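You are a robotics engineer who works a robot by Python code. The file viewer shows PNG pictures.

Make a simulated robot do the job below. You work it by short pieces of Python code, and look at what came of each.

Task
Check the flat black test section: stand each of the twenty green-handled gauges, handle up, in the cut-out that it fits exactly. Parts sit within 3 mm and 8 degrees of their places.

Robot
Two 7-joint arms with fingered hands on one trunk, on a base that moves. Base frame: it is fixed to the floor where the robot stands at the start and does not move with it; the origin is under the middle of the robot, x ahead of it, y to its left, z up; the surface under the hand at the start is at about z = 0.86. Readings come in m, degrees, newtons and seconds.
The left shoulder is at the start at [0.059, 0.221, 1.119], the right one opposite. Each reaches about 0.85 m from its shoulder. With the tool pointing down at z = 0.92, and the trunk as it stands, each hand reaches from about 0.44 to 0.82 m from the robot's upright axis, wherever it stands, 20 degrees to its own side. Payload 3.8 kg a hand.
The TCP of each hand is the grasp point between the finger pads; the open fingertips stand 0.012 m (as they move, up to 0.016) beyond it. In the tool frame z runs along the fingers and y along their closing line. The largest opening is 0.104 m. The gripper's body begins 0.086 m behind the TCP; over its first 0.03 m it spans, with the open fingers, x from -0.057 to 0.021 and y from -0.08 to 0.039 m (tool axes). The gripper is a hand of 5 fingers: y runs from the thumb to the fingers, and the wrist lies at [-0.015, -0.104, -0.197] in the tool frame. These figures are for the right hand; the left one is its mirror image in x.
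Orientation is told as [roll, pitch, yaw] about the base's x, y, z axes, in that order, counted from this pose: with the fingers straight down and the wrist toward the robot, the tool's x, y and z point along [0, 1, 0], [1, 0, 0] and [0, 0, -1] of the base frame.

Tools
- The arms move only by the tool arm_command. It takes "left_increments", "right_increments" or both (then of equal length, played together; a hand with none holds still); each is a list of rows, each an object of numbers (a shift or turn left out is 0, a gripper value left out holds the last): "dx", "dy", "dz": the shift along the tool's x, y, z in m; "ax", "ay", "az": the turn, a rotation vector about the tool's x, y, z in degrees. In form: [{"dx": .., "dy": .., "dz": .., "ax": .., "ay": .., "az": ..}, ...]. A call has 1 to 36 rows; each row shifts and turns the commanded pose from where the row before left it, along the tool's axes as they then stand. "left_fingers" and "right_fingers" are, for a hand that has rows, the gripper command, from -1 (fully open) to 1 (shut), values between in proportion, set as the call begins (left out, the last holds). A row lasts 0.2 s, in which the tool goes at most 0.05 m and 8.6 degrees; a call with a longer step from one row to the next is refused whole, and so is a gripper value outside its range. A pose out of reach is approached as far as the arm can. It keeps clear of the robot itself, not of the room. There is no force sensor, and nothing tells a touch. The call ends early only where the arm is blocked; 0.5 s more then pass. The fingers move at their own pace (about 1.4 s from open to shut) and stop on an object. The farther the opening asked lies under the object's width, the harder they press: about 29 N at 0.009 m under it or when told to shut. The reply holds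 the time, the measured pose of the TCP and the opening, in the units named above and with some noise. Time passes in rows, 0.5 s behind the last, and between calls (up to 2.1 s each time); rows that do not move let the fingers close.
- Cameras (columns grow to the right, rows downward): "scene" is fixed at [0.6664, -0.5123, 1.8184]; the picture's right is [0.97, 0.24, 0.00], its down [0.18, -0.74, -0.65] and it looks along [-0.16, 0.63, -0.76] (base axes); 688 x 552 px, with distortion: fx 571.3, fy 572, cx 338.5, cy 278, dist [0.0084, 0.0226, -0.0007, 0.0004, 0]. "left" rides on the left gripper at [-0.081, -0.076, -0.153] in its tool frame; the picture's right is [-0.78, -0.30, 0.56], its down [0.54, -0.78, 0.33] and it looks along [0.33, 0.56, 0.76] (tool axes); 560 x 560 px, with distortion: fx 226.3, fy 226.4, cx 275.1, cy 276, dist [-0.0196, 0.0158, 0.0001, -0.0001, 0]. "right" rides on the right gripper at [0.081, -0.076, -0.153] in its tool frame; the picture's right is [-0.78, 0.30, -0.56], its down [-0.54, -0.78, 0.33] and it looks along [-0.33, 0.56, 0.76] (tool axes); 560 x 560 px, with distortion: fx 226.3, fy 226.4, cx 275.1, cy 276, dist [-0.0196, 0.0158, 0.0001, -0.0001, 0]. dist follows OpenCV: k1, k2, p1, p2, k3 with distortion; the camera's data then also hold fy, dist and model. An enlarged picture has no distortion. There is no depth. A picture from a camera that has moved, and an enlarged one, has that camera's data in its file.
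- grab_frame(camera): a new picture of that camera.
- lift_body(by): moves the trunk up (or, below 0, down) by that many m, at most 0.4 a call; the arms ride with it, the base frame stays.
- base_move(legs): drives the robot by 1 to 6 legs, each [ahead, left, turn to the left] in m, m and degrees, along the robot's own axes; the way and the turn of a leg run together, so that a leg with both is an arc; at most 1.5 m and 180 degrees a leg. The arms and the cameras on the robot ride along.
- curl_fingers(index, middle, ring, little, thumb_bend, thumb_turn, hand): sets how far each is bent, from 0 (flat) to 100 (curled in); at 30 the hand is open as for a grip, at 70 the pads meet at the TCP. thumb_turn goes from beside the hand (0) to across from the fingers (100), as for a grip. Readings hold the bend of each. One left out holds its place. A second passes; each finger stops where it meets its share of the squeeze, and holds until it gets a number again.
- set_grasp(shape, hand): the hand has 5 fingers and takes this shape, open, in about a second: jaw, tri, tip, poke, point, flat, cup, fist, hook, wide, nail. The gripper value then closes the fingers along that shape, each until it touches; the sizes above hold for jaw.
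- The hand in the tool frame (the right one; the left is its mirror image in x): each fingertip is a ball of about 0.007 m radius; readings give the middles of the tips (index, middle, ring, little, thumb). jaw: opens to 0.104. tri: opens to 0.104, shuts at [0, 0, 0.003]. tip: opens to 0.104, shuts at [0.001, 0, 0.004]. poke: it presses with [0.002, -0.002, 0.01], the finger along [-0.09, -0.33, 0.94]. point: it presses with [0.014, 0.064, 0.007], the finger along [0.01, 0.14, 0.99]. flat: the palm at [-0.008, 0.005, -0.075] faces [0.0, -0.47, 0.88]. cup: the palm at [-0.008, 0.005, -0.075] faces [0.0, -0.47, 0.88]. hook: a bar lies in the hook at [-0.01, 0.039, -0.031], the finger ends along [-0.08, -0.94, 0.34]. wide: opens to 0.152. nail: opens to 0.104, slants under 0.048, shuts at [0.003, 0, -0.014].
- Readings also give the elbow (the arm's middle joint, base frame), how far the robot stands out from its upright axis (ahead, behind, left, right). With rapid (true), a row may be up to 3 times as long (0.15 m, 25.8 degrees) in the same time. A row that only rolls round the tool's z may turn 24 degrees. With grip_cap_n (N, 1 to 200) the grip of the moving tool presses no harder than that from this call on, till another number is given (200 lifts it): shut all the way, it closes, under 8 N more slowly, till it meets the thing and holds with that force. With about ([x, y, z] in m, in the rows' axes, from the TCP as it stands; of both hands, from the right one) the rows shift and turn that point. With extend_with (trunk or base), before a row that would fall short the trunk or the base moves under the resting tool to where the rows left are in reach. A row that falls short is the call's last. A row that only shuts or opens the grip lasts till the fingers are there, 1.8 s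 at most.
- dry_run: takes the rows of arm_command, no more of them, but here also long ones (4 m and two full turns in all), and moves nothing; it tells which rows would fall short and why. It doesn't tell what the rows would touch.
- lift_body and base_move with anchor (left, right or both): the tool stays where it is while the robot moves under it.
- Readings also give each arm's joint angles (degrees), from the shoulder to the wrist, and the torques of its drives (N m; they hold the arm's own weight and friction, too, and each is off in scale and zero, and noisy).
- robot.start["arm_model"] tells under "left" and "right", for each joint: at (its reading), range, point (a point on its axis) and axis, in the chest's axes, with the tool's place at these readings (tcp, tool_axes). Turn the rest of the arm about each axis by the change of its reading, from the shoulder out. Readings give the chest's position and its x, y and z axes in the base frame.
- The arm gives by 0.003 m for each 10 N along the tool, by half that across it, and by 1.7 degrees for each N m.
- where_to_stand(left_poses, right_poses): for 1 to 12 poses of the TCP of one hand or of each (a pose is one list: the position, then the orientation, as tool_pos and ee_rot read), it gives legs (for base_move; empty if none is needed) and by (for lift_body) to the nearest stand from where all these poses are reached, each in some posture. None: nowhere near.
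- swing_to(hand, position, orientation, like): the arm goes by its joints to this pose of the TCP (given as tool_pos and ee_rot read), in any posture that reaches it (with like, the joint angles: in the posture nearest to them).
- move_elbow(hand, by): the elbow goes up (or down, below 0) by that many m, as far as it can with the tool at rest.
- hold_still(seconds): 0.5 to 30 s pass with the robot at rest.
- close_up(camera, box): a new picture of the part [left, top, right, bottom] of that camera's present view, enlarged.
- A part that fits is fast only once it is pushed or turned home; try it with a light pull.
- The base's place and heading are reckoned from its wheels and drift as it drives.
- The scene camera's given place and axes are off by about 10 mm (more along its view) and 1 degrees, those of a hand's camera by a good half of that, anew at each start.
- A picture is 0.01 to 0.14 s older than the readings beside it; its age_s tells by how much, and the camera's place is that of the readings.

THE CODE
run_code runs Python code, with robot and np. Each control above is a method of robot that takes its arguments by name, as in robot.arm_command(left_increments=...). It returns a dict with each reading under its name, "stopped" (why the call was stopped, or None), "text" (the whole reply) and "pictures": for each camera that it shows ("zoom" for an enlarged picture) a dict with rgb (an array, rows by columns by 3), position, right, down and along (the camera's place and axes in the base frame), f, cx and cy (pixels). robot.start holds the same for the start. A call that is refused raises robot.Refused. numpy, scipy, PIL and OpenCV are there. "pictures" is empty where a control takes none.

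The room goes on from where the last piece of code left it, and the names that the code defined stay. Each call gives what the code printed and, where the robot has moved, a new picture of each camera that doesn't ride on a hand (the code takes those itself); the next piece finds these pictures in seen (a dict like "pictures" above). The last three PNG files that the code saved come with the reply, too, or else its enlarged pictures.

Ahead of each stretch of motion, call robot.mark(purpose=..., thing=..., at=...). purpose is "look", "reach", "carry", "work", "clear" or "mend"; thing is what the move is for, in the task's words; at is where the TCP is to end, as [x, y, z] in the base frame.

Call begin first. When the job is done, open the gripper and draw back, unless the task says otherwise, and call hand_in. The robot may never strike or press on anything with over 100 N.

Request:
begin()

```text
The code runs in /workdir/runs/start0.
t: 0.0
left_tool_pos: [0.3428, 0.3937, 1.1811]
left_ee_rot: [-0.1, 0.0, -0.1]
left_width: 0.104
left_shape: jaw
left_bend: [30.0, 30.0, 30.0, 30.0, 30.0, 97.0]
left_fingertips: [[-0.0057, 0.0581, 0.003], [0.011, 0.0588, 0.0042], [0.0274, 0.0603, -0.0007], [0.0424, 0.0568, -0.0189], [0.0002, -0.0597, 0.0017]]
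left_joint angles: [24.9, 82.6, 43.3, 118.9, 94.3, -111.8, 25.7]
left_joint torques: [5.77, 10.42, 4.91, -0.51, -0.39, 0.56, 0.13]
left_elbow: [0.0853, 0.5129, 1.107]
right_tool_pos: [0.4289, 0.0491, 1.1739]
right_ee_rot: [0.1, 0.0, 0.1]
right_width: 0.1037
right_shape: jaw
right_bend: [30.0, 30.0, 30.0, 30.0, 30.0, 97.0]
right_fingertips: [[0.0057, 0.0584, 0.0034], [-0.0108, 0.0591, 0.0041], [-0.0282, 0.0592, 0.0002], [-0.0435, 0.0573, -0.0188], [0.0005, -0.0581, 0.0017]]
right_joint angles: [120.6, 13.9, -66.7, 99.9, -103.2, 111.1, -99.7]
right_joint torques: [12.99, 0.8, 6.63, -1.86, -0.73, -0.24, 0.07]
right_elbow: [0.3227, -0.2663, 1.2343]
trunk travel left (down, up): [-0.2, 0.256]
robot x, y, heading: [-0.0039, -0.0011, 0.1]
stands out: [0.504, 0.32, 0.58, 0.329]
chest position: [0.0197, -0.0004, 1.1261]
chest axes: [[0.9851, 0.0, -0.1721], [0.0, 1.0, -0.0001], [0.1721, 0.0001, 0.9851]]
at 0 s; pictures: scene
```

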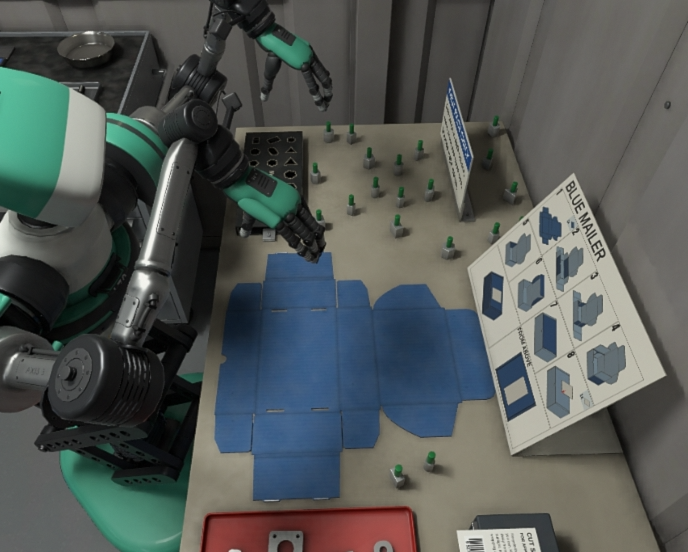

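```python
import json
print(robot.start.keys())
print(robot.start['text'])
print(json.dumps(robot.start['arm_model'],default=str))
from PIL import Image
r=robot.grab_frame(camera='left'); Image.fromarray(r['pictures']['left']['rgb']).save('l.png'); print({k:v for k,v in r['pictures']['left'].items() if k!='rgb'})
r=robot.grab_frame(camera='right'); Image.fromarray(r['pictures']['right']['rgb']).save('r.png')
r=robot.close_up(camera='scene',box=[220,100,540,290]); Image.fromarray(r['pictures']['zoom']['rgb']).save('z.png'); print({k:v for k,v in r['pictures']['zoom'].items() if k!='rgb'}, r['pictures']['zoom']['rgb'].shape)
print(r['text'])
```

```text
dict_keys(['stopped', 'text', 't', 'left_tool_pos', 'left_ee_rot', 'left_width', 'left_shape', 'left_bend', 'left_fingertips', 'left_joint angles', 'left_joint torques', 'left_elbow', 'right_tool_pos', 'right_ee_rot', 'right_width', 'right_shape', 'right_bend', 'right_fingertips', 'right_joint angles', 'right_joint torques', 'right_elbow', 'trunk travel left (down, up)', 'robot x, y, heading', 'stands out', 'chest position', 'chest axes', 'pictures', 'arm_model'])
t: 0.0
left_tool_pos: [0.3428, 0.3937, 1.1811]
left_ee_rot: [-0.1, 0.0, -0.1]
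left_width: 0.104
left_shape: jaw
left_bend: [30.0, 30.0, 30.0, 30.0, 30.0, 97.0]
left_fingertips: [[-0.0057, 0.0581, 0.003], [0.011, 0.0588, 0.0042], [0.0274, 0.0603, -0.0007], [0.0424, 0.0568, -0.0189], [0.0002, -0.0597, 0.0017]]
left_joint angles: [24.9, 82.6, 43.3, 118.9, 94.3, -111.8, 25.7]
left_joint torques: [5.77, 10.42, 4.91, -0.51, -0.39, 0.56, 0.13]
left_elbow: [0.0853, 0.5129, 1.107]
right_tool_pos: [0.4289, 0.0491, 1.1739]
right_ee_rot: [0.1, 0.0, 0.1]
right_width: 0.1037
right_shape: jaw
right_bend: [30.0, 30.0, 30.0, 30.0, 30.0, 97.0]
right_fingertips: [[0.0057, 0.0584, 0.0034], [-0.0108, 0.0591, 0.0041], [-0.0282, 0.0592, 0.0002], [-0.0435, 0.0573, -0.0188], [0.0005, -0.0581, 0.0017]]
right_joint angles: [120.6, 13.9, -66.7, 99.9, -103.2, 111.1, -99.7]
right_joint torques: [12.99, 0.8, 6.63, -1.86, -0.73, -0.24, 0.07]
right_elbow: [0.3227, -0.2663, 1.2343]
trunk travel left (down, up): [-0.2, 0.256]
robot x, y, heading: [-0.0039, -0.0011, 0.1]
stands out: [0.504, 0.32, 0.58, 0.329]
chest position: [0.0197, -0.0004, 1.1261]
chest axes: [[0.9851, 0.0, -0.1721], [0.0, 1.0, -0.0001], [0.1721, 0.0001, 0.9851]]
{"left": {"at": [24.89, 82.62, 43.31, 118.92, 94.28, -111.76, 25.69], "range": [[-66.0, 170.0], [-23.0, 147.0], [-147.0, 147.0], [2.0, 144.0], [-164.0, 164.0], [-115.0, 115.0], [-172.0, 172.0]], "point": [[0.0397, 0.1519, 0.0002], [0.0397, 0.221, 0.0003], [0.0444, 0.3078, -0.0099], [0.0665, 0.5132, -0.0064], [0.1049, 0.4979, 0.0945], [0.172, 0.4081, 0.2873], [0.2121, 0.408, 0.2497]], "axis": [[0.0, -1.0, -0.0001], [0.907, 0.0, 0.4211], [-0.0541, -0.9917, 0.1164], [0.926, -0.0934, -0.3658], [-0.3009, 0.4026, -0.8645], [-0.2965, -0.9011, -0.3164], [-0.7302, 0.0004, 0.6832]], "slides": [false, false, false, false, false, false, false], "tcp": [0.3088, 0.393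, 0.111], "tool_axes": [[0.0005, 1.0, -0.0001], [0.9851, -0.0004, 0.172], [0.172, -0.0002, -0.9851]]}, "right": {"at": [120.64, 13.88, -66.73, 99.92, -103.17, 111.07, -99.69], "range": [[-66.0, 170.0], [-23.0, 147.0], [-147.0, 147.0], [2.0, 144.0], [-164.0, 164.0], [-115.0, 115.0], [-172.0, 172.0]], "point": [[0.0397, -0.1522, 0.0002], [0.0397, -0.2212, 0.0002], [0.1129, -0.2423, 0.0435], [0.2833, -0.265, 0.1581], [0.2912, -0.1709, 0.2126], [0.2565, 0.0343, 0.293], [0.2967, 0.0343, 0.2554]], "axis": [[0.0, -1.0, -0.0001], [0.5098, 0.0001, -0.8603], [0.8352, -0.24, 0.4948], [-0.5499, -0.3837, 0.7419], [-0.1555, 0.9197, 0.3604], [-0.6737, 0.1681, -0.7196], [0.73, 0.0003, -0.6834]], "slides": [false, false, false, false, false, false, false], "tcp": [0.3933, 0.0493, 0.1166], "tool_axes": [[-0.0004, 1.0, -0.0001], [0.9851, 0.0004, 0.1717], [0.1717, 0.0, -0.9851]]}}
{'position': array([0.2681, 0.3127, 1.3355]), 'right': array([-0.2979, -0.7761, -0.5557]), 'down': array([-0.7767,  0.5355, -0.3316]), 'along': array([ 0.555 ,  0.3329, -0.7624]), 'f': 226.3, 'cx': 275.1, 'cy': 276.0, 'fy': 226.4, 'dist': array([-0.0196,  0.0158,  0.0001, -0.0001,  0.    ]), 'model': 'radial', 'age_s': 0.05}
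{'position': array([ 0.6664, -0.5123,  1.8184]), 'right': array([0.9712, 0.2382, 0.    ]), 'down': array([ 0.1807, -0.737 , -0.6513]), 'along': array([-0.1551,  0.6325, -0.7588]), 'f': 1229.6, 'cx': 255.0, 'cy': 451.9, 'age_s': 0.029} (548, 688, 3)
2.15 times; it has an f, cx and cy of its own
at 0 s; pictures: l.png, r.png, z.png
```

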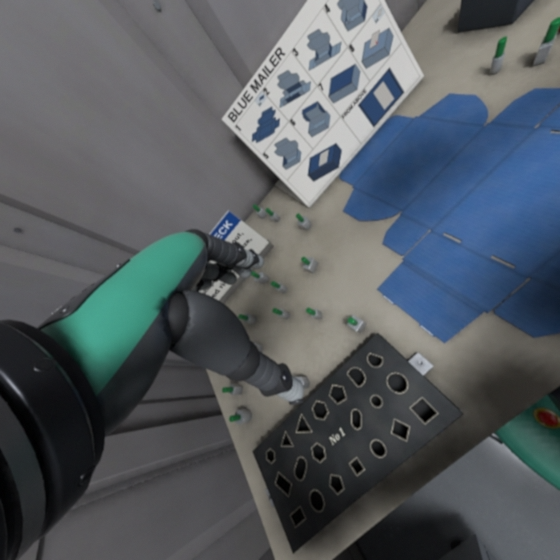

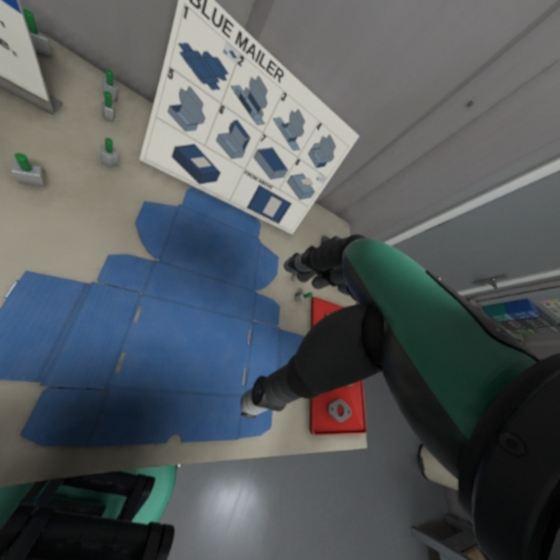

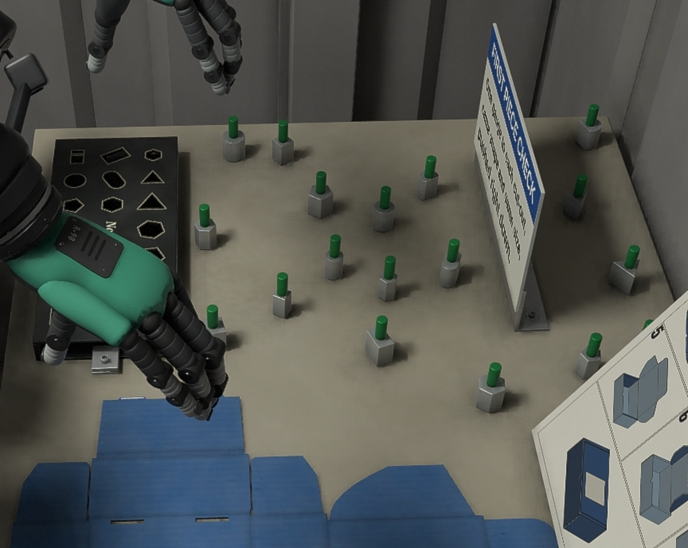

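```python
import cv2, pickle
DB={}
def zoom(cam,box,name=None,save=True):
    r=robot.close_up(camera=cam,box=[int(b) for b in box]); p=r['pictures']['zoom']
    if name:
        DB[name]=p
        if save: Image.fromarray(p['rgb']).save(name+'.png')
    return p
def grab(cam,name=None,save=True):
    r=robot.grab_frame(camera=cam); p=r['pictures'][cam]
    if name:
        DB[name]=p
        if save: Image.fromarray(p['rgb']).save(name+'.png')
    return p
grab('scene','s0',False);grab('left','l0',False);grab('right','r0',False)
p=zoom('left',[240,325,470,555],'l0plate'); print(p['rgb'].shape,p['f'])
p=zoom('left',[190,190,380,380],'l0g');print(p['rgb'].shape,p['f'])
p=zoom('scene',[300,110,415,202],'s0a');print(p['rgb'].shape,p['f'])
```

```text
(560, 560, 3) 547.7
(560, 560, 3) 663.5
(548, 688, 3) 3414.1
at 0 s; pictures: l0plate.png, l0g.png, s0a.png
```

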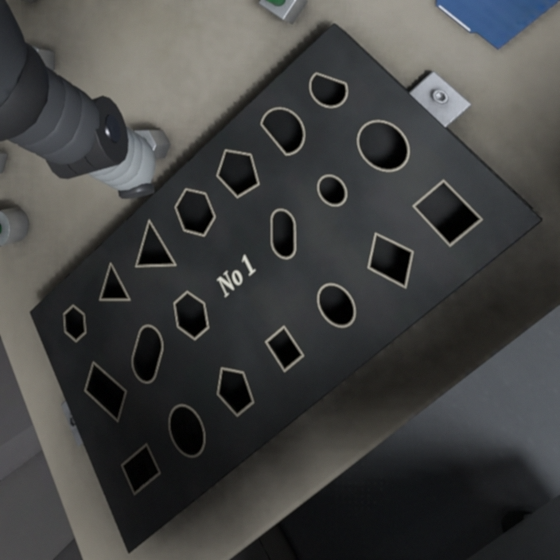

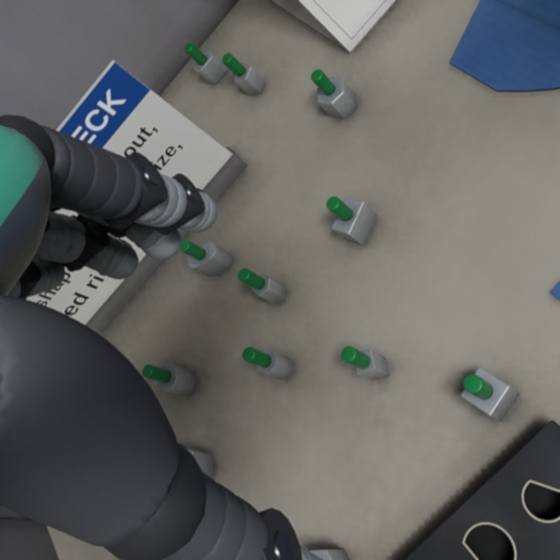

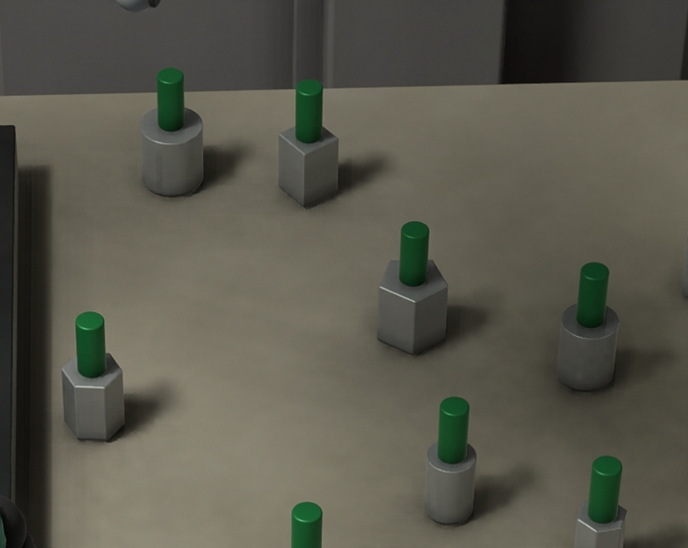

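```python
zoom('scene',[300,170,415,262],'s0b')
zoom('scene',[385,130,500,222],'s0c')
zoom('scene',[420,180,535,272],'s0d')
```

```text
at 0 s; pictures: s0b.png, s0c.png, s0d.png
```

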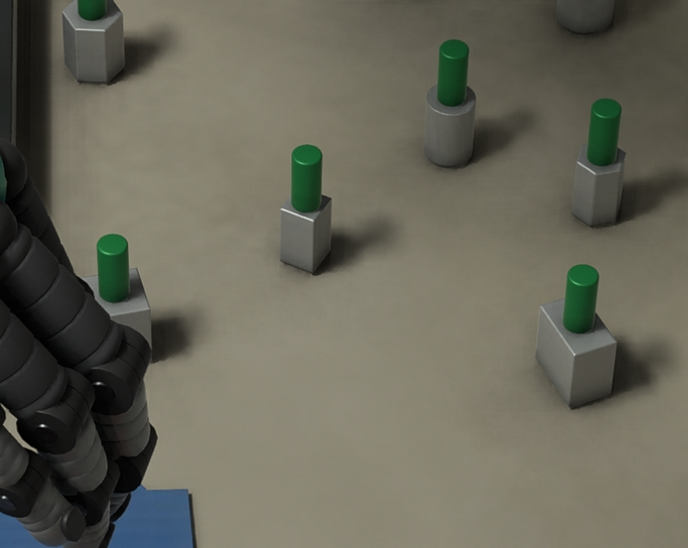

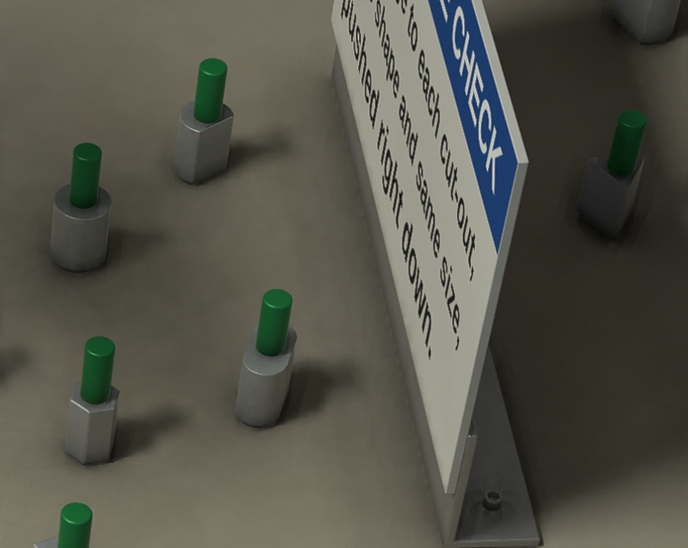

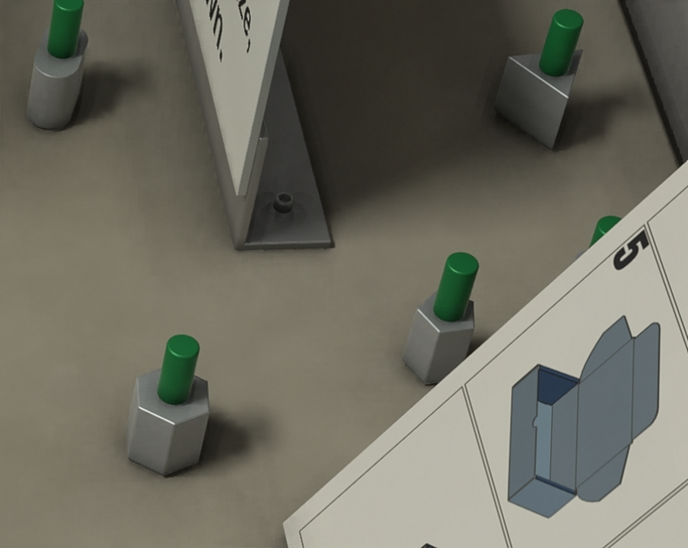

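```python
zoom('scene',[430,100,545,192],'s0e')
zoom('scene',[360,420,475,512],'s0f')
zoom('scene',[220,115,335,207],'s0g')
```

```text
at 0 s; pictures: s0e.png, s0f.png, s0g.png
```

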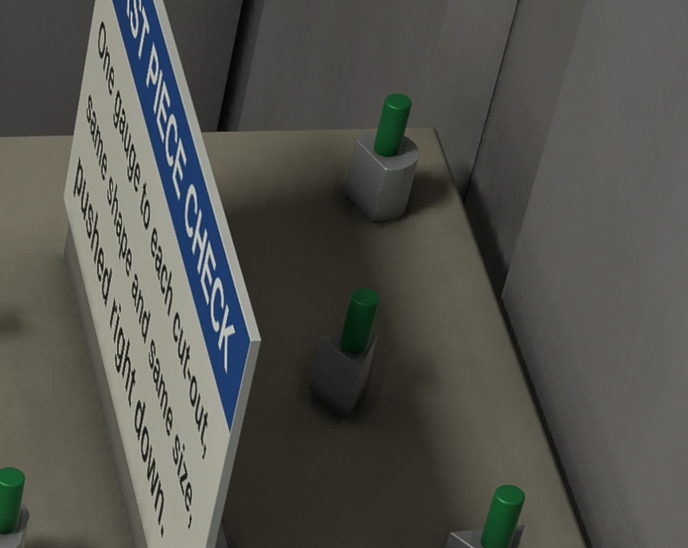

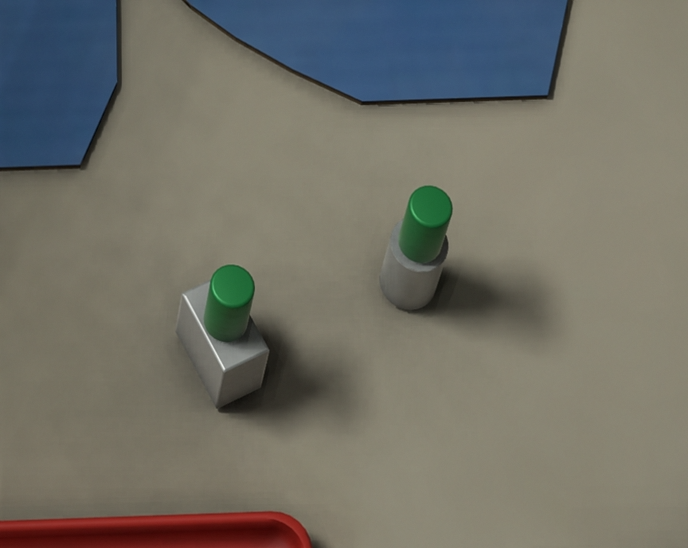

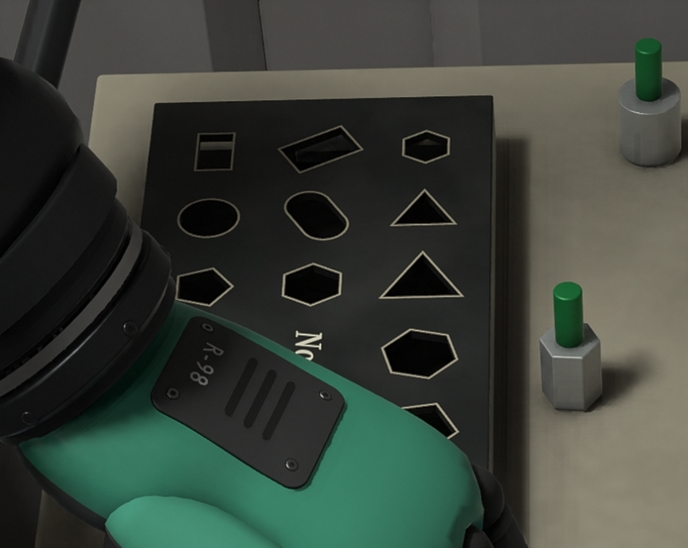

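```python
np.set_printoptions(precision=4,suppress=True,linewidth=160)
def camR(p):
    R=np.array([p['right'],p['down'],p['along']],float).T
    U,S,Vt=np.linalg.svd(R); return U@Vt
def ray(p,u,v):
    if p.get('dist') is not None and np.any(p['dist']):
        K=np.array([[p['f'],0,p['cx']],[0,p.get('fy',p['f']),p['cy']],[0,0,1]])
        x,y=cv2.undistortPoints(np.array([[[u,v]]],float),K,np.array(p['dist'],float))[0,0]
    else:
        x=(u-p['cx'])/p['f'];y=(v-p['cy'])/p.get('fy',p['f'])
    d=camR(p)@np.array([x,y,1.]); return np.array(p['position'],float),d/np.linalg.norm(d)
def bp(p,u,v,z):
    o,d=ray(p,u,v); return o+d*(z-o[2])/d[2]
def tri(rs):
    A=np.zeros((3,3));b=np.zeros(3)
    for o,d in rs:
        M=np.eye(3)-np.outer(d,d);A+=M;b+=M@o
    X=np.linalg.solve(A,b)
    return X,[float(np.linalg.norm((np.eye(3)-np.outer(d,d))@(X-o))) for o,d in rs]
s0=DB['s0']
base={'a':(329,140),'b':(351,141),'c':(369,165),'d':(398,172),'e':(419,158),'f':(315,181),'g':(375,196),'h':(400,205),'i':(429,198),'j':(351,213),'k':(320,228),'l':(397,235),'m':(448,256),'n':(493,242),'o':(511,201),'p':(486,166),'q':(494,134),'s':(397,484),'t':(429,468)}
for k,(u,v) in base.items(): print(k,bp(s0,u,v,0.86))
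for n,uv in {'tab far left':(236,127),'tab far right':(503,122),'tab near left':(181,551),'sign1 base near':(461,222),'sign1 base near2':(475,221),'sign1 base far':(441,173),'sign2 base far':(468,267),'sign2 base near':(512,455)}.items(): print(n,bp(s0,*uv,0.86))
# triangulate
print(tri([ray(DB['s0b'],582,273),ray(DB['l0g'],335,203)]))
print(tri([ray(DB['s0b'],306,153),ray(DB['l0g'],350,354)]))
print(tri([ray(DB['s0b'],112,243),ray(DB['l0g'],472,383)]))
print(tri([ray(DB['s0g'],493,96),ray(DB['l0plate'],30,313)]))
print(tri([ray(DB['s0g'],155,103),ray(DB['l0plate'],129,552)]))
print(tri([ray(DB['s0c'],526,163),ray(DB['l0g'],114,62)]))
print(s0['position'],{k:v for k,v in s0.items() if k!='rgb'})
```

```text
a [0.3243 0.7715 0.86  ]
b [0.3848 0.7815 0.86  ]
c [0.455  0.6901 0.86  ]
d [0.535  0.6796 0.86  ]
e [0.5797 0.7512 0.86  ]
f [0.3328 0.5927 0.86  ]
g [0.495  0.5726 0.86  ]
h [0.5619 0.5544 0.86  ]
i [0.6281 0.5973 0.86  ]
j [0.4503 0.4973 0.86  ]
k [0.3901 0.4288 0.86  ]
l [0.5729 0.4493 0.86  ]
m [0.6977 0.4104 0.86  ]
n [0.7944 0.4798 0.86  ]
o [0.8282 0.6345 0.86  ]
p [0.7573 0.7593 0.86  ]
q [0.7682 0.9082 0.86  ]
s [ 0.6753 -0.1343  0.86  ]
t [ 0.7239 -0.0939  0.86  ]
tab far left [0.0513 0.7675 0.86  ]
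tab far right [0.7894 0.9727 0.86  ]
tab near left [ 0.365  -0.3181  0.86  ]
sign1 base near [0.715  0.5295 0.86  ]
sign1 base near2 [0.7474 0.541  0.86  ]
sign1 base far [0.6451 0.7022 0.86  ]
sign2 base far [0.7452 0.3874 0.86  ]
sign2 base near [ 0.861  -0.0361  0.86  ]
(array([0.5643, 0.4169, 0.9372]), [0.012402485364093628, 0.012402485364093328])
(array([0.45  , 0.4515, 0.9443]), [0.012092246843151544, 0.012092246843151452])
(array([0.3922, 0.3864, 0.9478]), [0.009022389506396724, 0.009022389506396706])
(array([0.2693, 0.6678, 0.9392]), [0.014889169219166769, 0.014889169219166649])
(array([0.1544, 0.5853, 0.9826]), [0.007805104115251827, 0.007805104115251734])
(array([0.705 , 0.4944, 1.0609]), [0.013137073851975135, 0.013137073851975253])
[ 0.6664 -0.5123  1.8184] {'position': array([ 0.6664, -0.5123,  1.8184]), 'right': array([0.9712, 0.2382, 0.    ]), 'down': array([ 0.1807, -0.737 , -0.6513]), 'along': array([-0.1551,  0.6325, -0.7588]), 'f': 571.3, 'cx': 338.5, 'cy': 278.0, 'fy': 572.0, 'dist': array([ 0.0084,  0.0226, -0.0007,  0.0004,  0.    ]), 'model': 'radial', 'age_s': 0.029}
at 0 s; pictures: none, as the robot has not moved
```

```python
def tiles(cam,box,step=80,size=94):
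    out=[]
    W,H=(688,552) if cam=='scene' else (560,560)
    sw,sh=(115,92) if cam=='scene' else (size,size)
    nx=max(1,int(np.ceil((box[2]-box[0]-sw)/(sw*0.85)))+1); ny=max(1,int(np.ceil((box[3]-box[1]-sh)/(sh*0.85)))+1)
    xs=np.linspace(box[0],max(box[0],box[2]-sw),nx); ys=np.linspace(box[1],max(box[1],box[3]-sh),ny)
    for y in ys:
        for x in xs:
            x0=int(np.clip(x,0,W-sw));y0=int(np.clip(y,0,H-sh))
            out.append(zoom(cam,[x0,y0,x0+sw,y0+sh]))
    return out
def mosaic(ts,f=None):
    f=f or float(np.median([t['f'] for t in ts]))
    xs=[];ys=[]
    for t in ts:
        h,w=t['rgb'].shape[:2]
        xs+= [(-t['cx'])/t['f'],(w-1-t['cx'])/t['f']]; ys+=[(-t['cy'])/t['f'],(h-1-t['cy'])/t['f']]
    cx=-min(xs)*f; cy=-min(ys)*f
    W=int((max(xs)-min(xs))*f)+1;H=int((max(ys)-min(ys))*f)+1
    acc=np.zeros((H,W,3),np.float32);wt=np.zeros((H,W),np.float32)
    for t in ts:
        h,w=t['rgb'].shape[:2]; s=f/t['f']
        M=np.array([[s,0,cx-s*t['cx']],[0,s,cy-s*t['cy']]])
        wy=np.minimum(np.arange(h),np.arange(h)[::-1]);wx=np.minimum(np.arange(w),np.arange(w)[::-1])
        ww=np.clip(np.minimum(wy[:,None],wx[None,:])-1,0,30).astype(np.float32)
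        w2=cv2.warpAffine(ww,M,(W,H),flags=cv2.INTER_LINEAR)
        im=cv2.warpAffine(t['rgb'].astype(np.float32),M,(W,H),flags=cv2.INTER_CUBIC,borderMode=cv2.BORDER_REPLICATE)
        acc+=im*w2[...,None];wt+=w2
    rgb=np.clip(acc/np.maximum(wt,1e-6)[...,None],0,255).astype(np.uint8)
    p={k:np.mean([t[k] for t in ts],0) for k in ['position','right','down','along']}
    p.update(f=f,cx=cx,cy=cy,rgb=rgb,valid=wt>0); return p
T=tiles('left',[245,325,470,558])
for t in T: print(t['position'],t['right'],t['f'],t['cx'],t['cy'])
DB['L0']=mosaic(T); Image.fromarray(DB['L0']['rgb']).save('m.png'); print(DB['L0']['rgb'].shape)
```

```text
[0.2681 0.3127 1.3355] [-0.2979 -0.7761 -0.5557] 1337.7 179.3 -289.9
[0.2681 0.3127 1.3355] [-0.2979 -0.7761 -0.5557] 1336.6 -206.2 -289.6
[0.2681 0.3127 1.3355] [-0.2979 -0.7761 -0.5557] 1337.7 -599.1 -290.6
[0.2681 0.3127 1.3355] [-0.2979 -0.7761 -0.5557] 1340.0 179.1 -701.1
[0.2681 0.3127 1.3355] [-0.2979 -0.7761 -0.5557] 1338.8 -207.7 -700.3
[0.2681 0.3127 1.3355] [-0.2979 -0.7761 -0.5557] 1341.1 -599.7 -700.6
[0.2681 0.3127 1.3355] [-0.2979 -0.7761 -0.5557] 1340.0 179.1 -1108.2
[0.2681 0.3127 1.3355] [-0.2979 -0.7761 -0.5557] 1337.7 -205.2 -1104.2
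[0.2681 0.3127 1.3355] [-0.2979 -0.7761 -0.5557] 1341.1 -591.1 -1099.3
(1376, 1339, 3)
at 0 s; pictures: m.png
```

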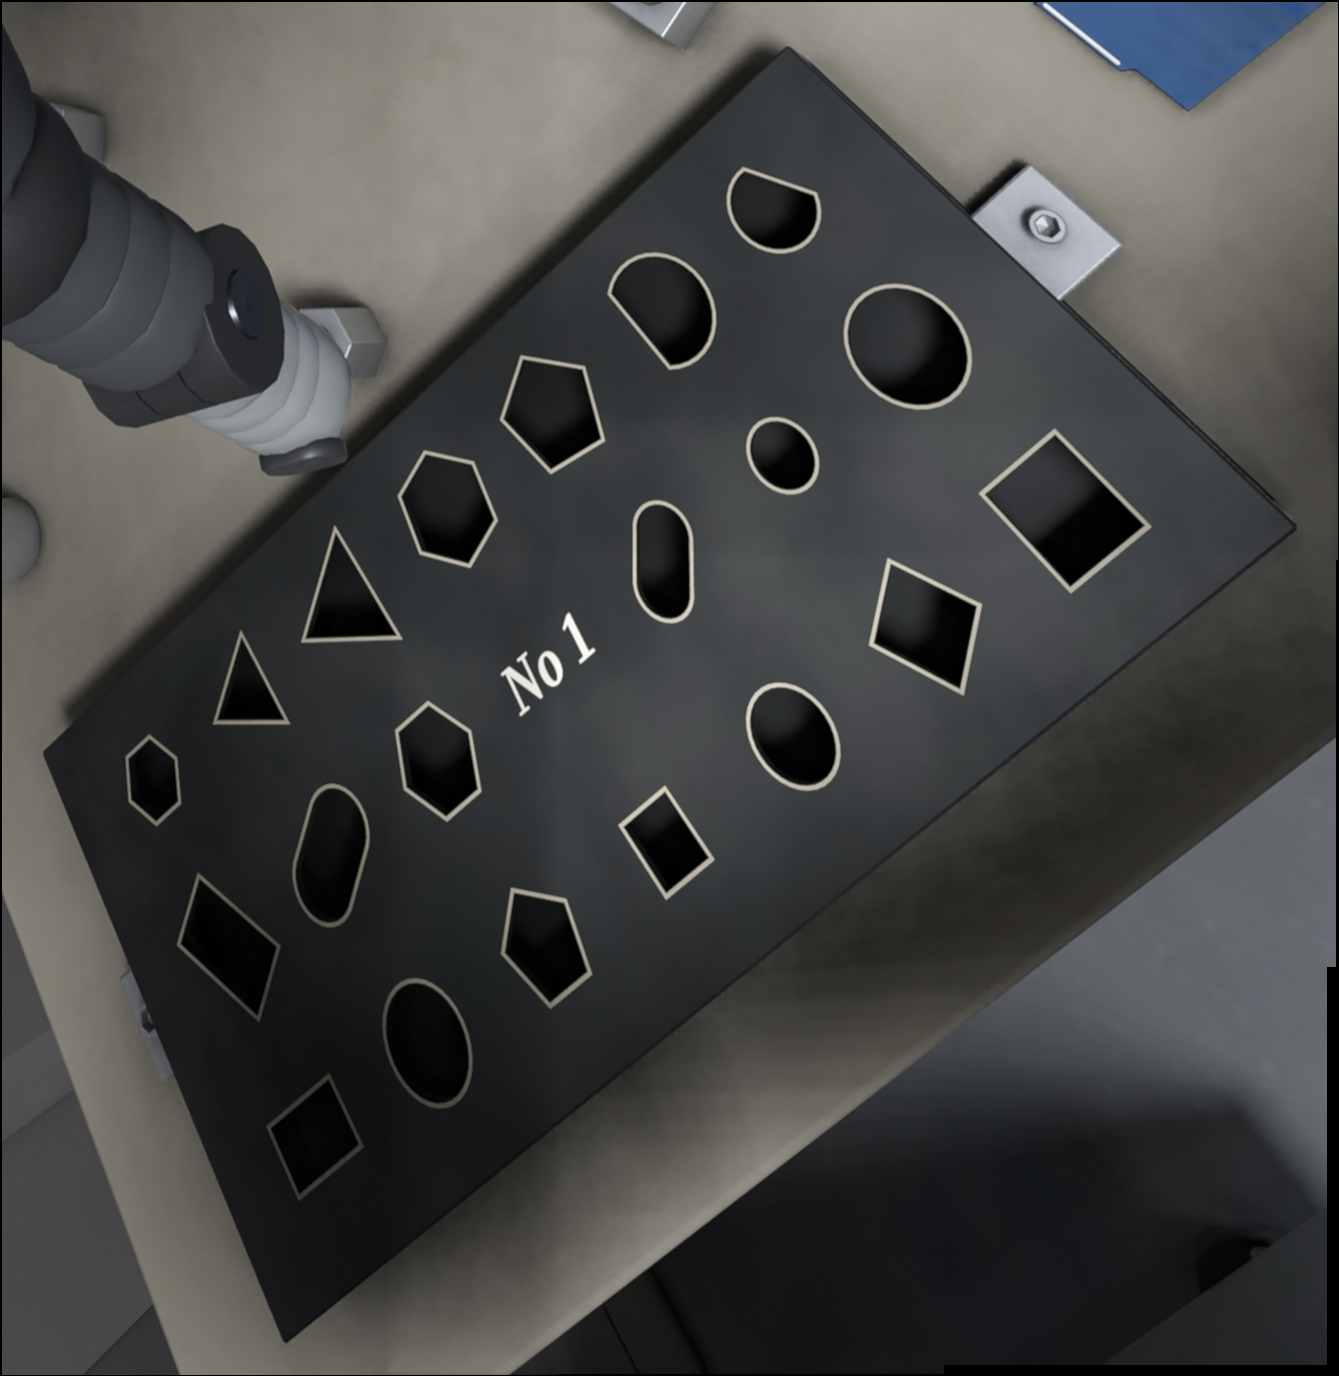

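```python
import time
t0=time.time()
DB['S0']=mosaic(tiles('scene',[170,0,688,552])); print(DB['S0']['rgb'].shape,time.time()-t0)
DB['L0']=mosaic(tiles('left',[170,0,560,560])); print(DB['L0']['rgb'].shape,time.time()-t0)
DB['R0']=mosaic(tiles('right',[0,0,400,500])); print(DB['R0']['rgb'].shape,time.time()-t0)
def show(p,name,box=None,scale=1.0,grid=0,gamma=1.0):
    im=p['rgb'] if isinstance(p,dict) else p
    if box is None: box=[0,0,im.shape[1],im.shape[0]]
    box=[int(b) for b in box]; box[0]=max(box[0],0);box[1]=max(box[1],0)
    c=im[box[1]:box[3],box[0]:box[2]]
    if gamma!=1: c=(255*(c/255.)**gamma).astype(np.uint8)
    c=cv2.resize(c,None,fx=scale,fy=scale,interpolation=cv2.INTER_AREA if scale<1 else cv2.INTER_CUBIC)
    if name: Image.fromarray(c).save(name+'.png')
    return c
show(DB['S0'],'a',scale=0.4);show(DB['L0'],'b',scale=0.4);show(DB['R0'],'c',scale=0.4)
for k in ['S0','L0','R0']: print({a:b for a,b in DB[k].items() if a not in('rgb','valid')})
```

```text
(3282, 3085, 3) 87.68997478485107
(3309, 2302, 3) 132.96504426002502
(2964, 2371, 3) 169.16498708724976
{'position': array([ 0.6664, -0.5123,  1.8184]), 'right': array([0.9712, 0.2382, 0.    ]), 'down': array([ 0.1807, -0.737 , -0.6513]), 'along': array([-0.1551,  0.6325, -0.7588]), 'f': 3411.1, 'cx': 1007.071401720948, 'cy': 1651.554199766355}
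{'position': array([0.2681, 0.3127, 1.3355]), 'right': array([-0.2979, -0.7761, -0.5557]), 'down': array([-0.7767,  0.5355, -0.3316]), 'along': array([ 0.555 ,  0.3329, -0.7624]), 'f': 1338.8, 'cx': 625.8141885325558, 'cy': 1633.7}
{'position': array([0.3515, 0.1318, 1.3262]), 'right': array([ 0.2972, -0.7763,  0.556 ]), 'down': array([-0.7768, -0.5351, -0.3318]), 'along': array([ 0.5552, -0.3333, -0.7621]), 'f': 1338.8, 'cx': 1627.5040190888076, 'cy': 1633.4359104477612}
at 0 s; pictures: a.png, b.png, c.png
```

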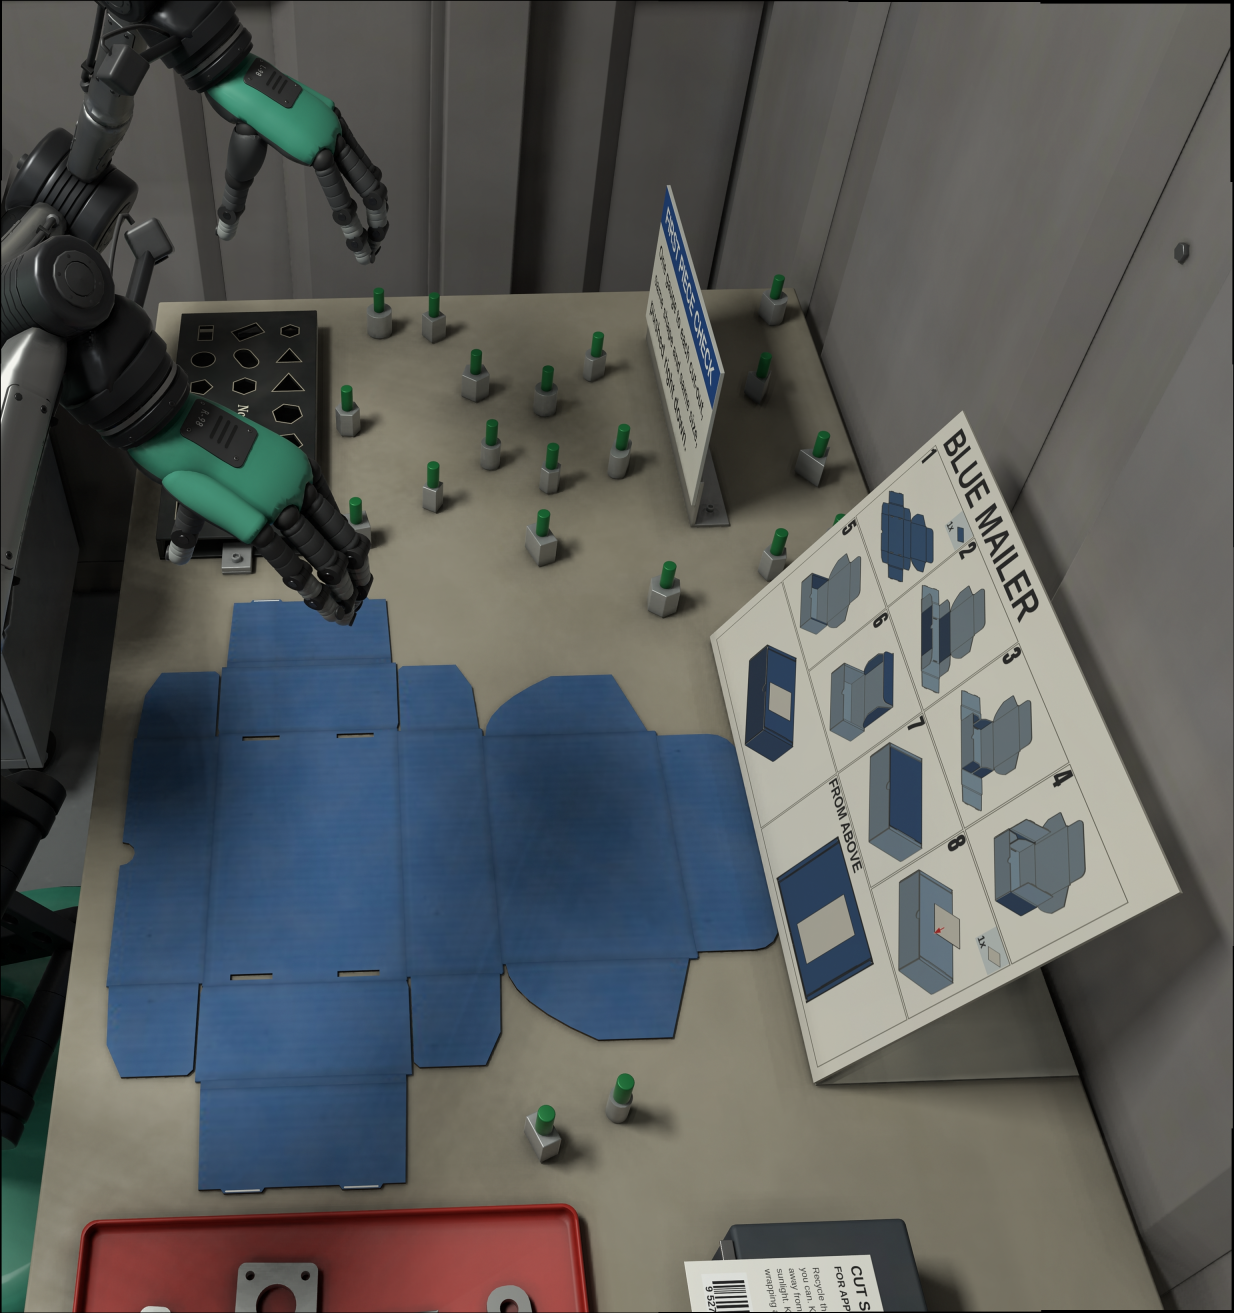

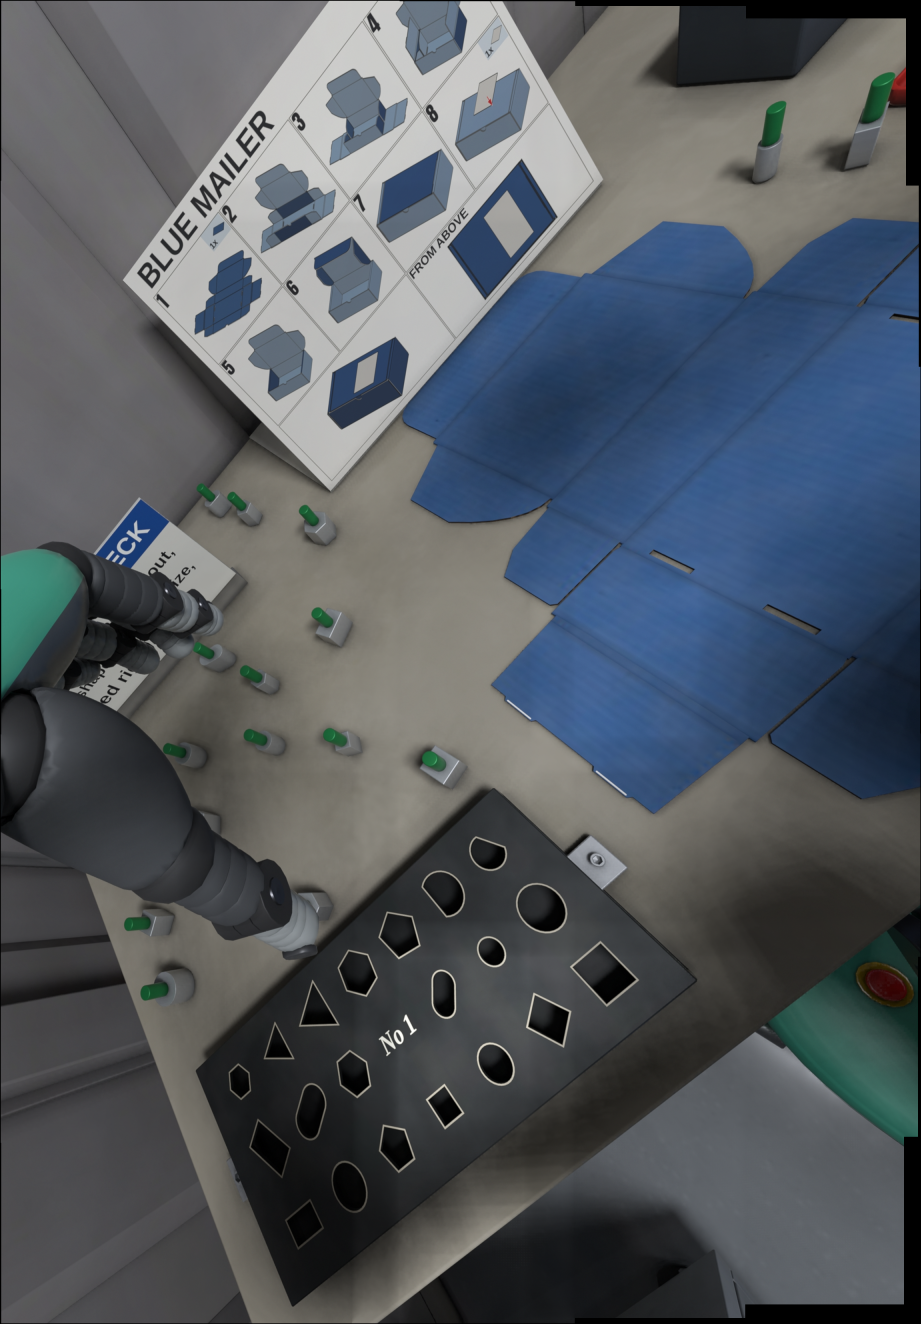

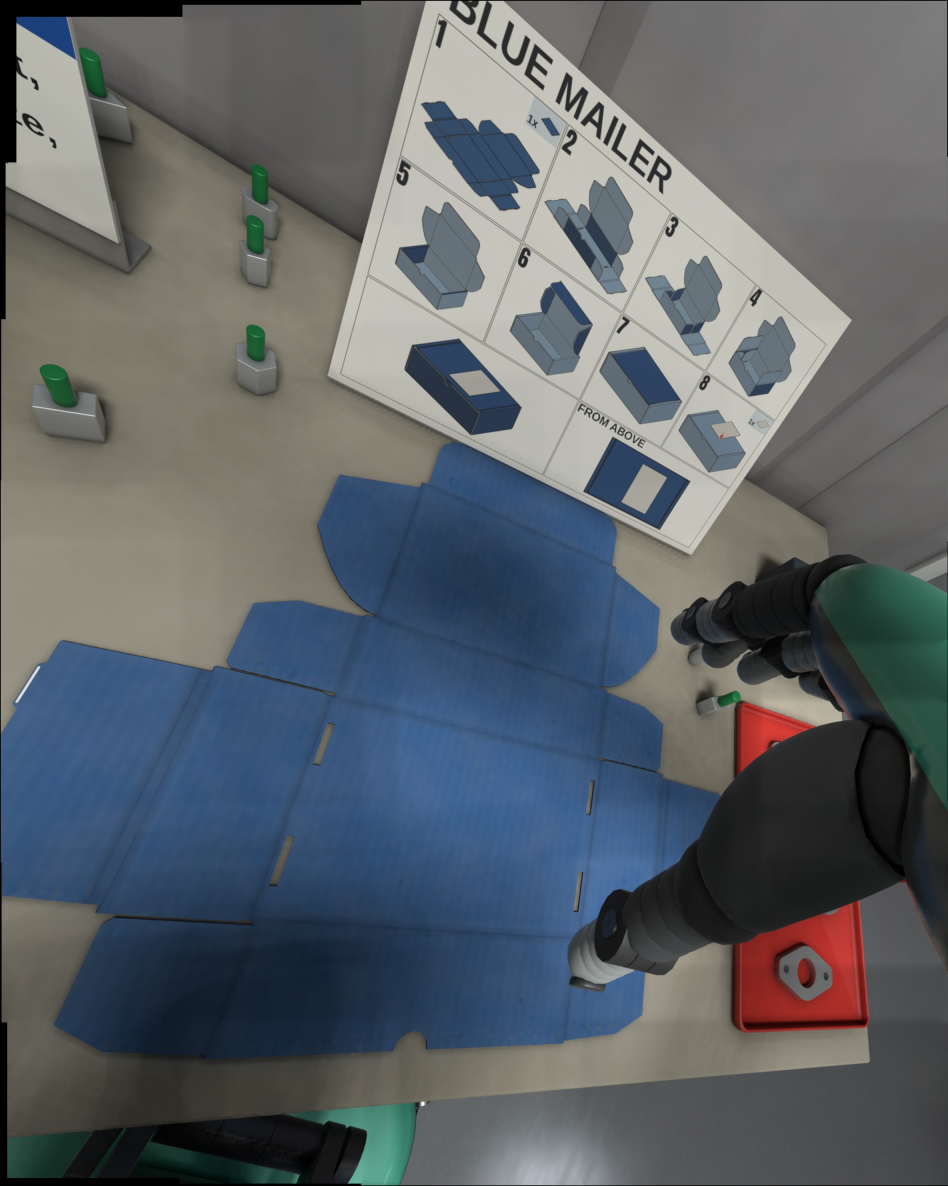

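```python
from scipy.optimize import least_squares
from scipy.spatial.transform import Rotation as Rot
obs0={
's2bl':dict(S0=(711,637),L0=(331,489),R0=(328,377)),
's2br':dict(S0=(813,1083),L0=(602,180),R0=(690,553)),
's2tl':dict(S0=(962,411),L0=(124,280)),
's2tr':dict(S0=(1181,892),R0=(851,320)),
's1t':dict(S0=(724,372),L0=(140,498)),
'c1':dict(S0=(386,599),L0=(492,685),R0=(62,641)),
'c2':dict(S0=(234,603),L0=(654,812)),
'c3':dict(S0=(612,675),L0=(411,499),R0=(339,475)),
'c4':dict(S0=(456,665),L0=(505,577),R0=(253,603)),
'c5':dict(S0=(162,673),L0=(862,798),R0=(55,1024)),
'c6':dict(S0=(674,1037),L0=(663,222),R0=(659,609)),
'p1':dict(S0=(317,311),L0=(196,1070)),'p2':dict(S0=(181,314),L0=(293,1305)),'p3':dict(S0=(157,540),L0=(696,980)),
'hl':dict(S0=(543,514),L0=(317,612),R0=(50,370)),'hm':dict(S0=(669,566),L0=(305,510),R0=(255,329)),'hn':dict(S0=(781,533),L0=(233,496),R0=(254,219)),
'hs':dict(S0=(546,1113),L0=(886,76),R0=(736,695)),'ht':dict(S0=(625,1081),L0=(778,105)),'ha':dict(S0=(378,292),L0=(146,993)),'hb':dict(S0=(434,296),L0=(129,924)),
'hk':dict(S0=(355,502),L0=(429,759)),'hj':dict(S0=(433,465),L0=(329,735)),'hg':dict(S0=(492,423),L0=(249,736)),'hh':dict(S0=(552,447),L0=(245,671)),'hi':dict(S0=(623,428),L0=(199,648)),'ho':dict(S0=(823,436),R0=(88,54)),
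'hr':dict(L0=(202,488),R0=(260,169))}
obs0={k:{c:((u+.5)/0.4-.5,(v+.5)/0.4-.5) for c,(u,v) in d.items()} for k,d in obs0.items()}
def corr(p,x):
    R=camR(p); return R@Rot.from_rotvec(x[:3]).as_matrix(), np.array(p['position'])+R@x[3:6]
def projRt(p,R,t,X):
    Y=(np.atleast_2d(X)-t)@R
    return np.c_[p['f']*Y[:,0]/Y[:,2]+p['cx'],p['f']*Y[:,1]/Y[:,2]+p['cy']]
R0m=np.array([[0,1,0],[1,0,0],[0,0,-1.]]).T
def rpy2R(e): return Rot.from_euler('xyz',e,degrees=True).as_matrix()@R0m
def R2rpy(R): return Rot.from_matrix(R@R0m.T).as_euler('xyz',degrees=True)
st=robot.start
def tipw(st,h,i): return np.array(st[h+'_tool_pos'])+rpy2R(st[h+'_ee_rot'])@np.array(st[h+'_fingertips'][i])
names=list(obs0); cams=['S0','L0','R0']
X0=np.array([tri([ray(DB[c],*uv) for c,uv in obs0[n].items()])[0] for n in names])
known=[('S0',tipw(st,'left',4),(226,230)),('S0',tipw(st,'right',4),(178,551))]
def res(x):
    C={c:corr(DB[c],x[6*i:6*i+6]) for i,c in enumerate(cams)}; X=x[18:-3].reshape(-1,3); r=[]
    for n,P in zip(names,X):
        for c,uv in obs0[n].items(): r+=list((projRt(DB[c],*C[c],P)[0]-uv)/2.0)
        if n[0]=='c': r.append((P[2]-x[-3])/0.0005)
        if n[0]=='h': r.append((P[2]-x[-2])/0.0005)
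        if n[0]=='p': r.append((P[2]-x[-1])/0.0005)
    for c,P,uv in known: r+=list((projRt(DB[c],*C[c],P)[0]-np.array(uv)/0.4)/6)
    for i,s in enumerate([1,.6,.6]): r+=list(x[6*i:6*i+3]/np.radians(s))+list(x[6*i+3:6*i+6]/(0.01*s))
    r.append((x[-3]-0.862)/0.01)
    return np.array(r)
sol=least_squares(res,np.r_[np.zeros(18),X0.ravel(),.862,.92,.89],loss='soft_l1')
x=sol.x; print(np.degrees(x[:18].reshape(3,6)[:,:3]),x[:18].reshape(3,6)[:,3:],x[-3:],np.sqrt(np.mean(sol.fun**2)),np.abs(sol.fun).max())
PT=dict(zip(names,x[18:-3].reshape(-1,3)))
for n in names: print(n,PT[n])
CAL={'scene':x[:6].copy(),'left':x[6:12].copy(),'right':x[12:18].copy()}
```

```text
[[-0.9353 -0.4631 -0.4545]
 [ 0.3961 -0.2386  0.1162]
 [-0.0401 -0.1333 -0.5684]] [[ 0.0002  0.0092  0.0032]
 [ 0.0079  0.0017 -0.0051]
 [-0.002  -0.0051  0.0059]] [0.8622 0.9159 0.8872] 0.5929345133672838 3.313658607009927
s2bl [0.7369 0.3375 0.8666]
s2br [ 0.8548 -0.0644  0.8647]
s2tl [0.8793 0.3789 1.1273]
s2tr [ 0.9987 -0.0234  1.126 ]
s1t [0.701  0.4799 1.0516]
c1 [0.4371 0.3121 0.8622]
c2 [0.3014 0.2723 0.8625]
c3 [0.6564 0.2744 0.8623]
c4 [0.5183 0.2513 0.8622]
c5 [0.2658 0.1771 0.8623]
c6 [ 0.7531 -0.0538  0.862 ]
p1 [0.2572 0.6917 0.8872]
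p2 [0.113  0.6481 0.8873]
p3 [0.2126 0.3111 0.8871]
hl [0.565  0.4078 0.916 ]
hm [0.6878 0.3689 0.916 ]
hn [0.7824 0.4362 0.9161]
hs [ 0.6725 -0.155   0.9159]
ht [ 0.7204 -0.1199  0.916 ]
ha [0.3244 0.7059 0.9158]
hb [0.386  0.713  0.9159]
hk [0.3899 0.3802 0.9157]
hj [0.4493 0.4469 0.9159]
hg [0.4913 0.5218 0.9158]
hh [0.5563 0.5013 0.9159]
hi [0.6189 0.5457 0.9159]
ho [0.8117 0.5825 0.9159]
hr [0.8358 0.4689 0.9159]
at 0 s; pictures: none, as the robot has not moved
```

```python
def setcal(p,cam):
    p['cam']=cam; p['R'],p['t']=corr(p,CAL[cam]); return p
for k,c in [('S0','scene'),('L0','left'),('R0','right')]: setcal(DB[k],c)
def proj(p,X): return projRt(p,p['R'],p['t'],X)
def ray2(p,u,v):
    d=p['R']@np.array([(u-p['cx'])/p['f'],(v-p['cy'])/p['f'],1.]); return p['t'],d/np.linalg.norm(d)
def bp2(p,u,v,z):
    o,d=ray2(p,u,v); return o+d*(z-o[2])/d[2]
def Rz(a): c,s=np.cos(a),np.sin(a); return np.array([[c,-s,0],[s,c,0],[0,0,1.]])
def ortho(p,O,ang,ur,vr,res=0.00025):
    us=np.arange(ur[1],ur[0],-res);vs=np.arange(vr[1],vr[0],-res)
    U,V=np.meshgrid(us,vs,indexing='ij')
    X=np.c_[U.ravel(),V.ravel(),np.zeros(U.size)]@Rz(ang).T+O
    uv=proj(p,X).astype(np.float32)
    return cv2.remap(p['rgb'],uv[:,0].reshape(U.shape),uv[:,1].reshape(U.shape),cv2.INTER_CUBIC)
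d=PT['p2']-PT['p3']; PANG=np.arctan2(d[1],d[0])-np.pi/2; PO=(PT['p1']+PT['p3'])/2
print(np.degrees(PANG),PO)
o1=ortho(DB['L0'],PO,PANG,(-.09,.09),(-.19,.19));o2=ortho(DB['S0'],PO,PANG,(-.09,.09),(-.19,.19))
show(np.vstack([o1,o2]),'a',gamma=0.7)
```

```text
16.45273676298854 [0.2349 0.5014 0.8871]
at 0 s; pictures: a.png
```

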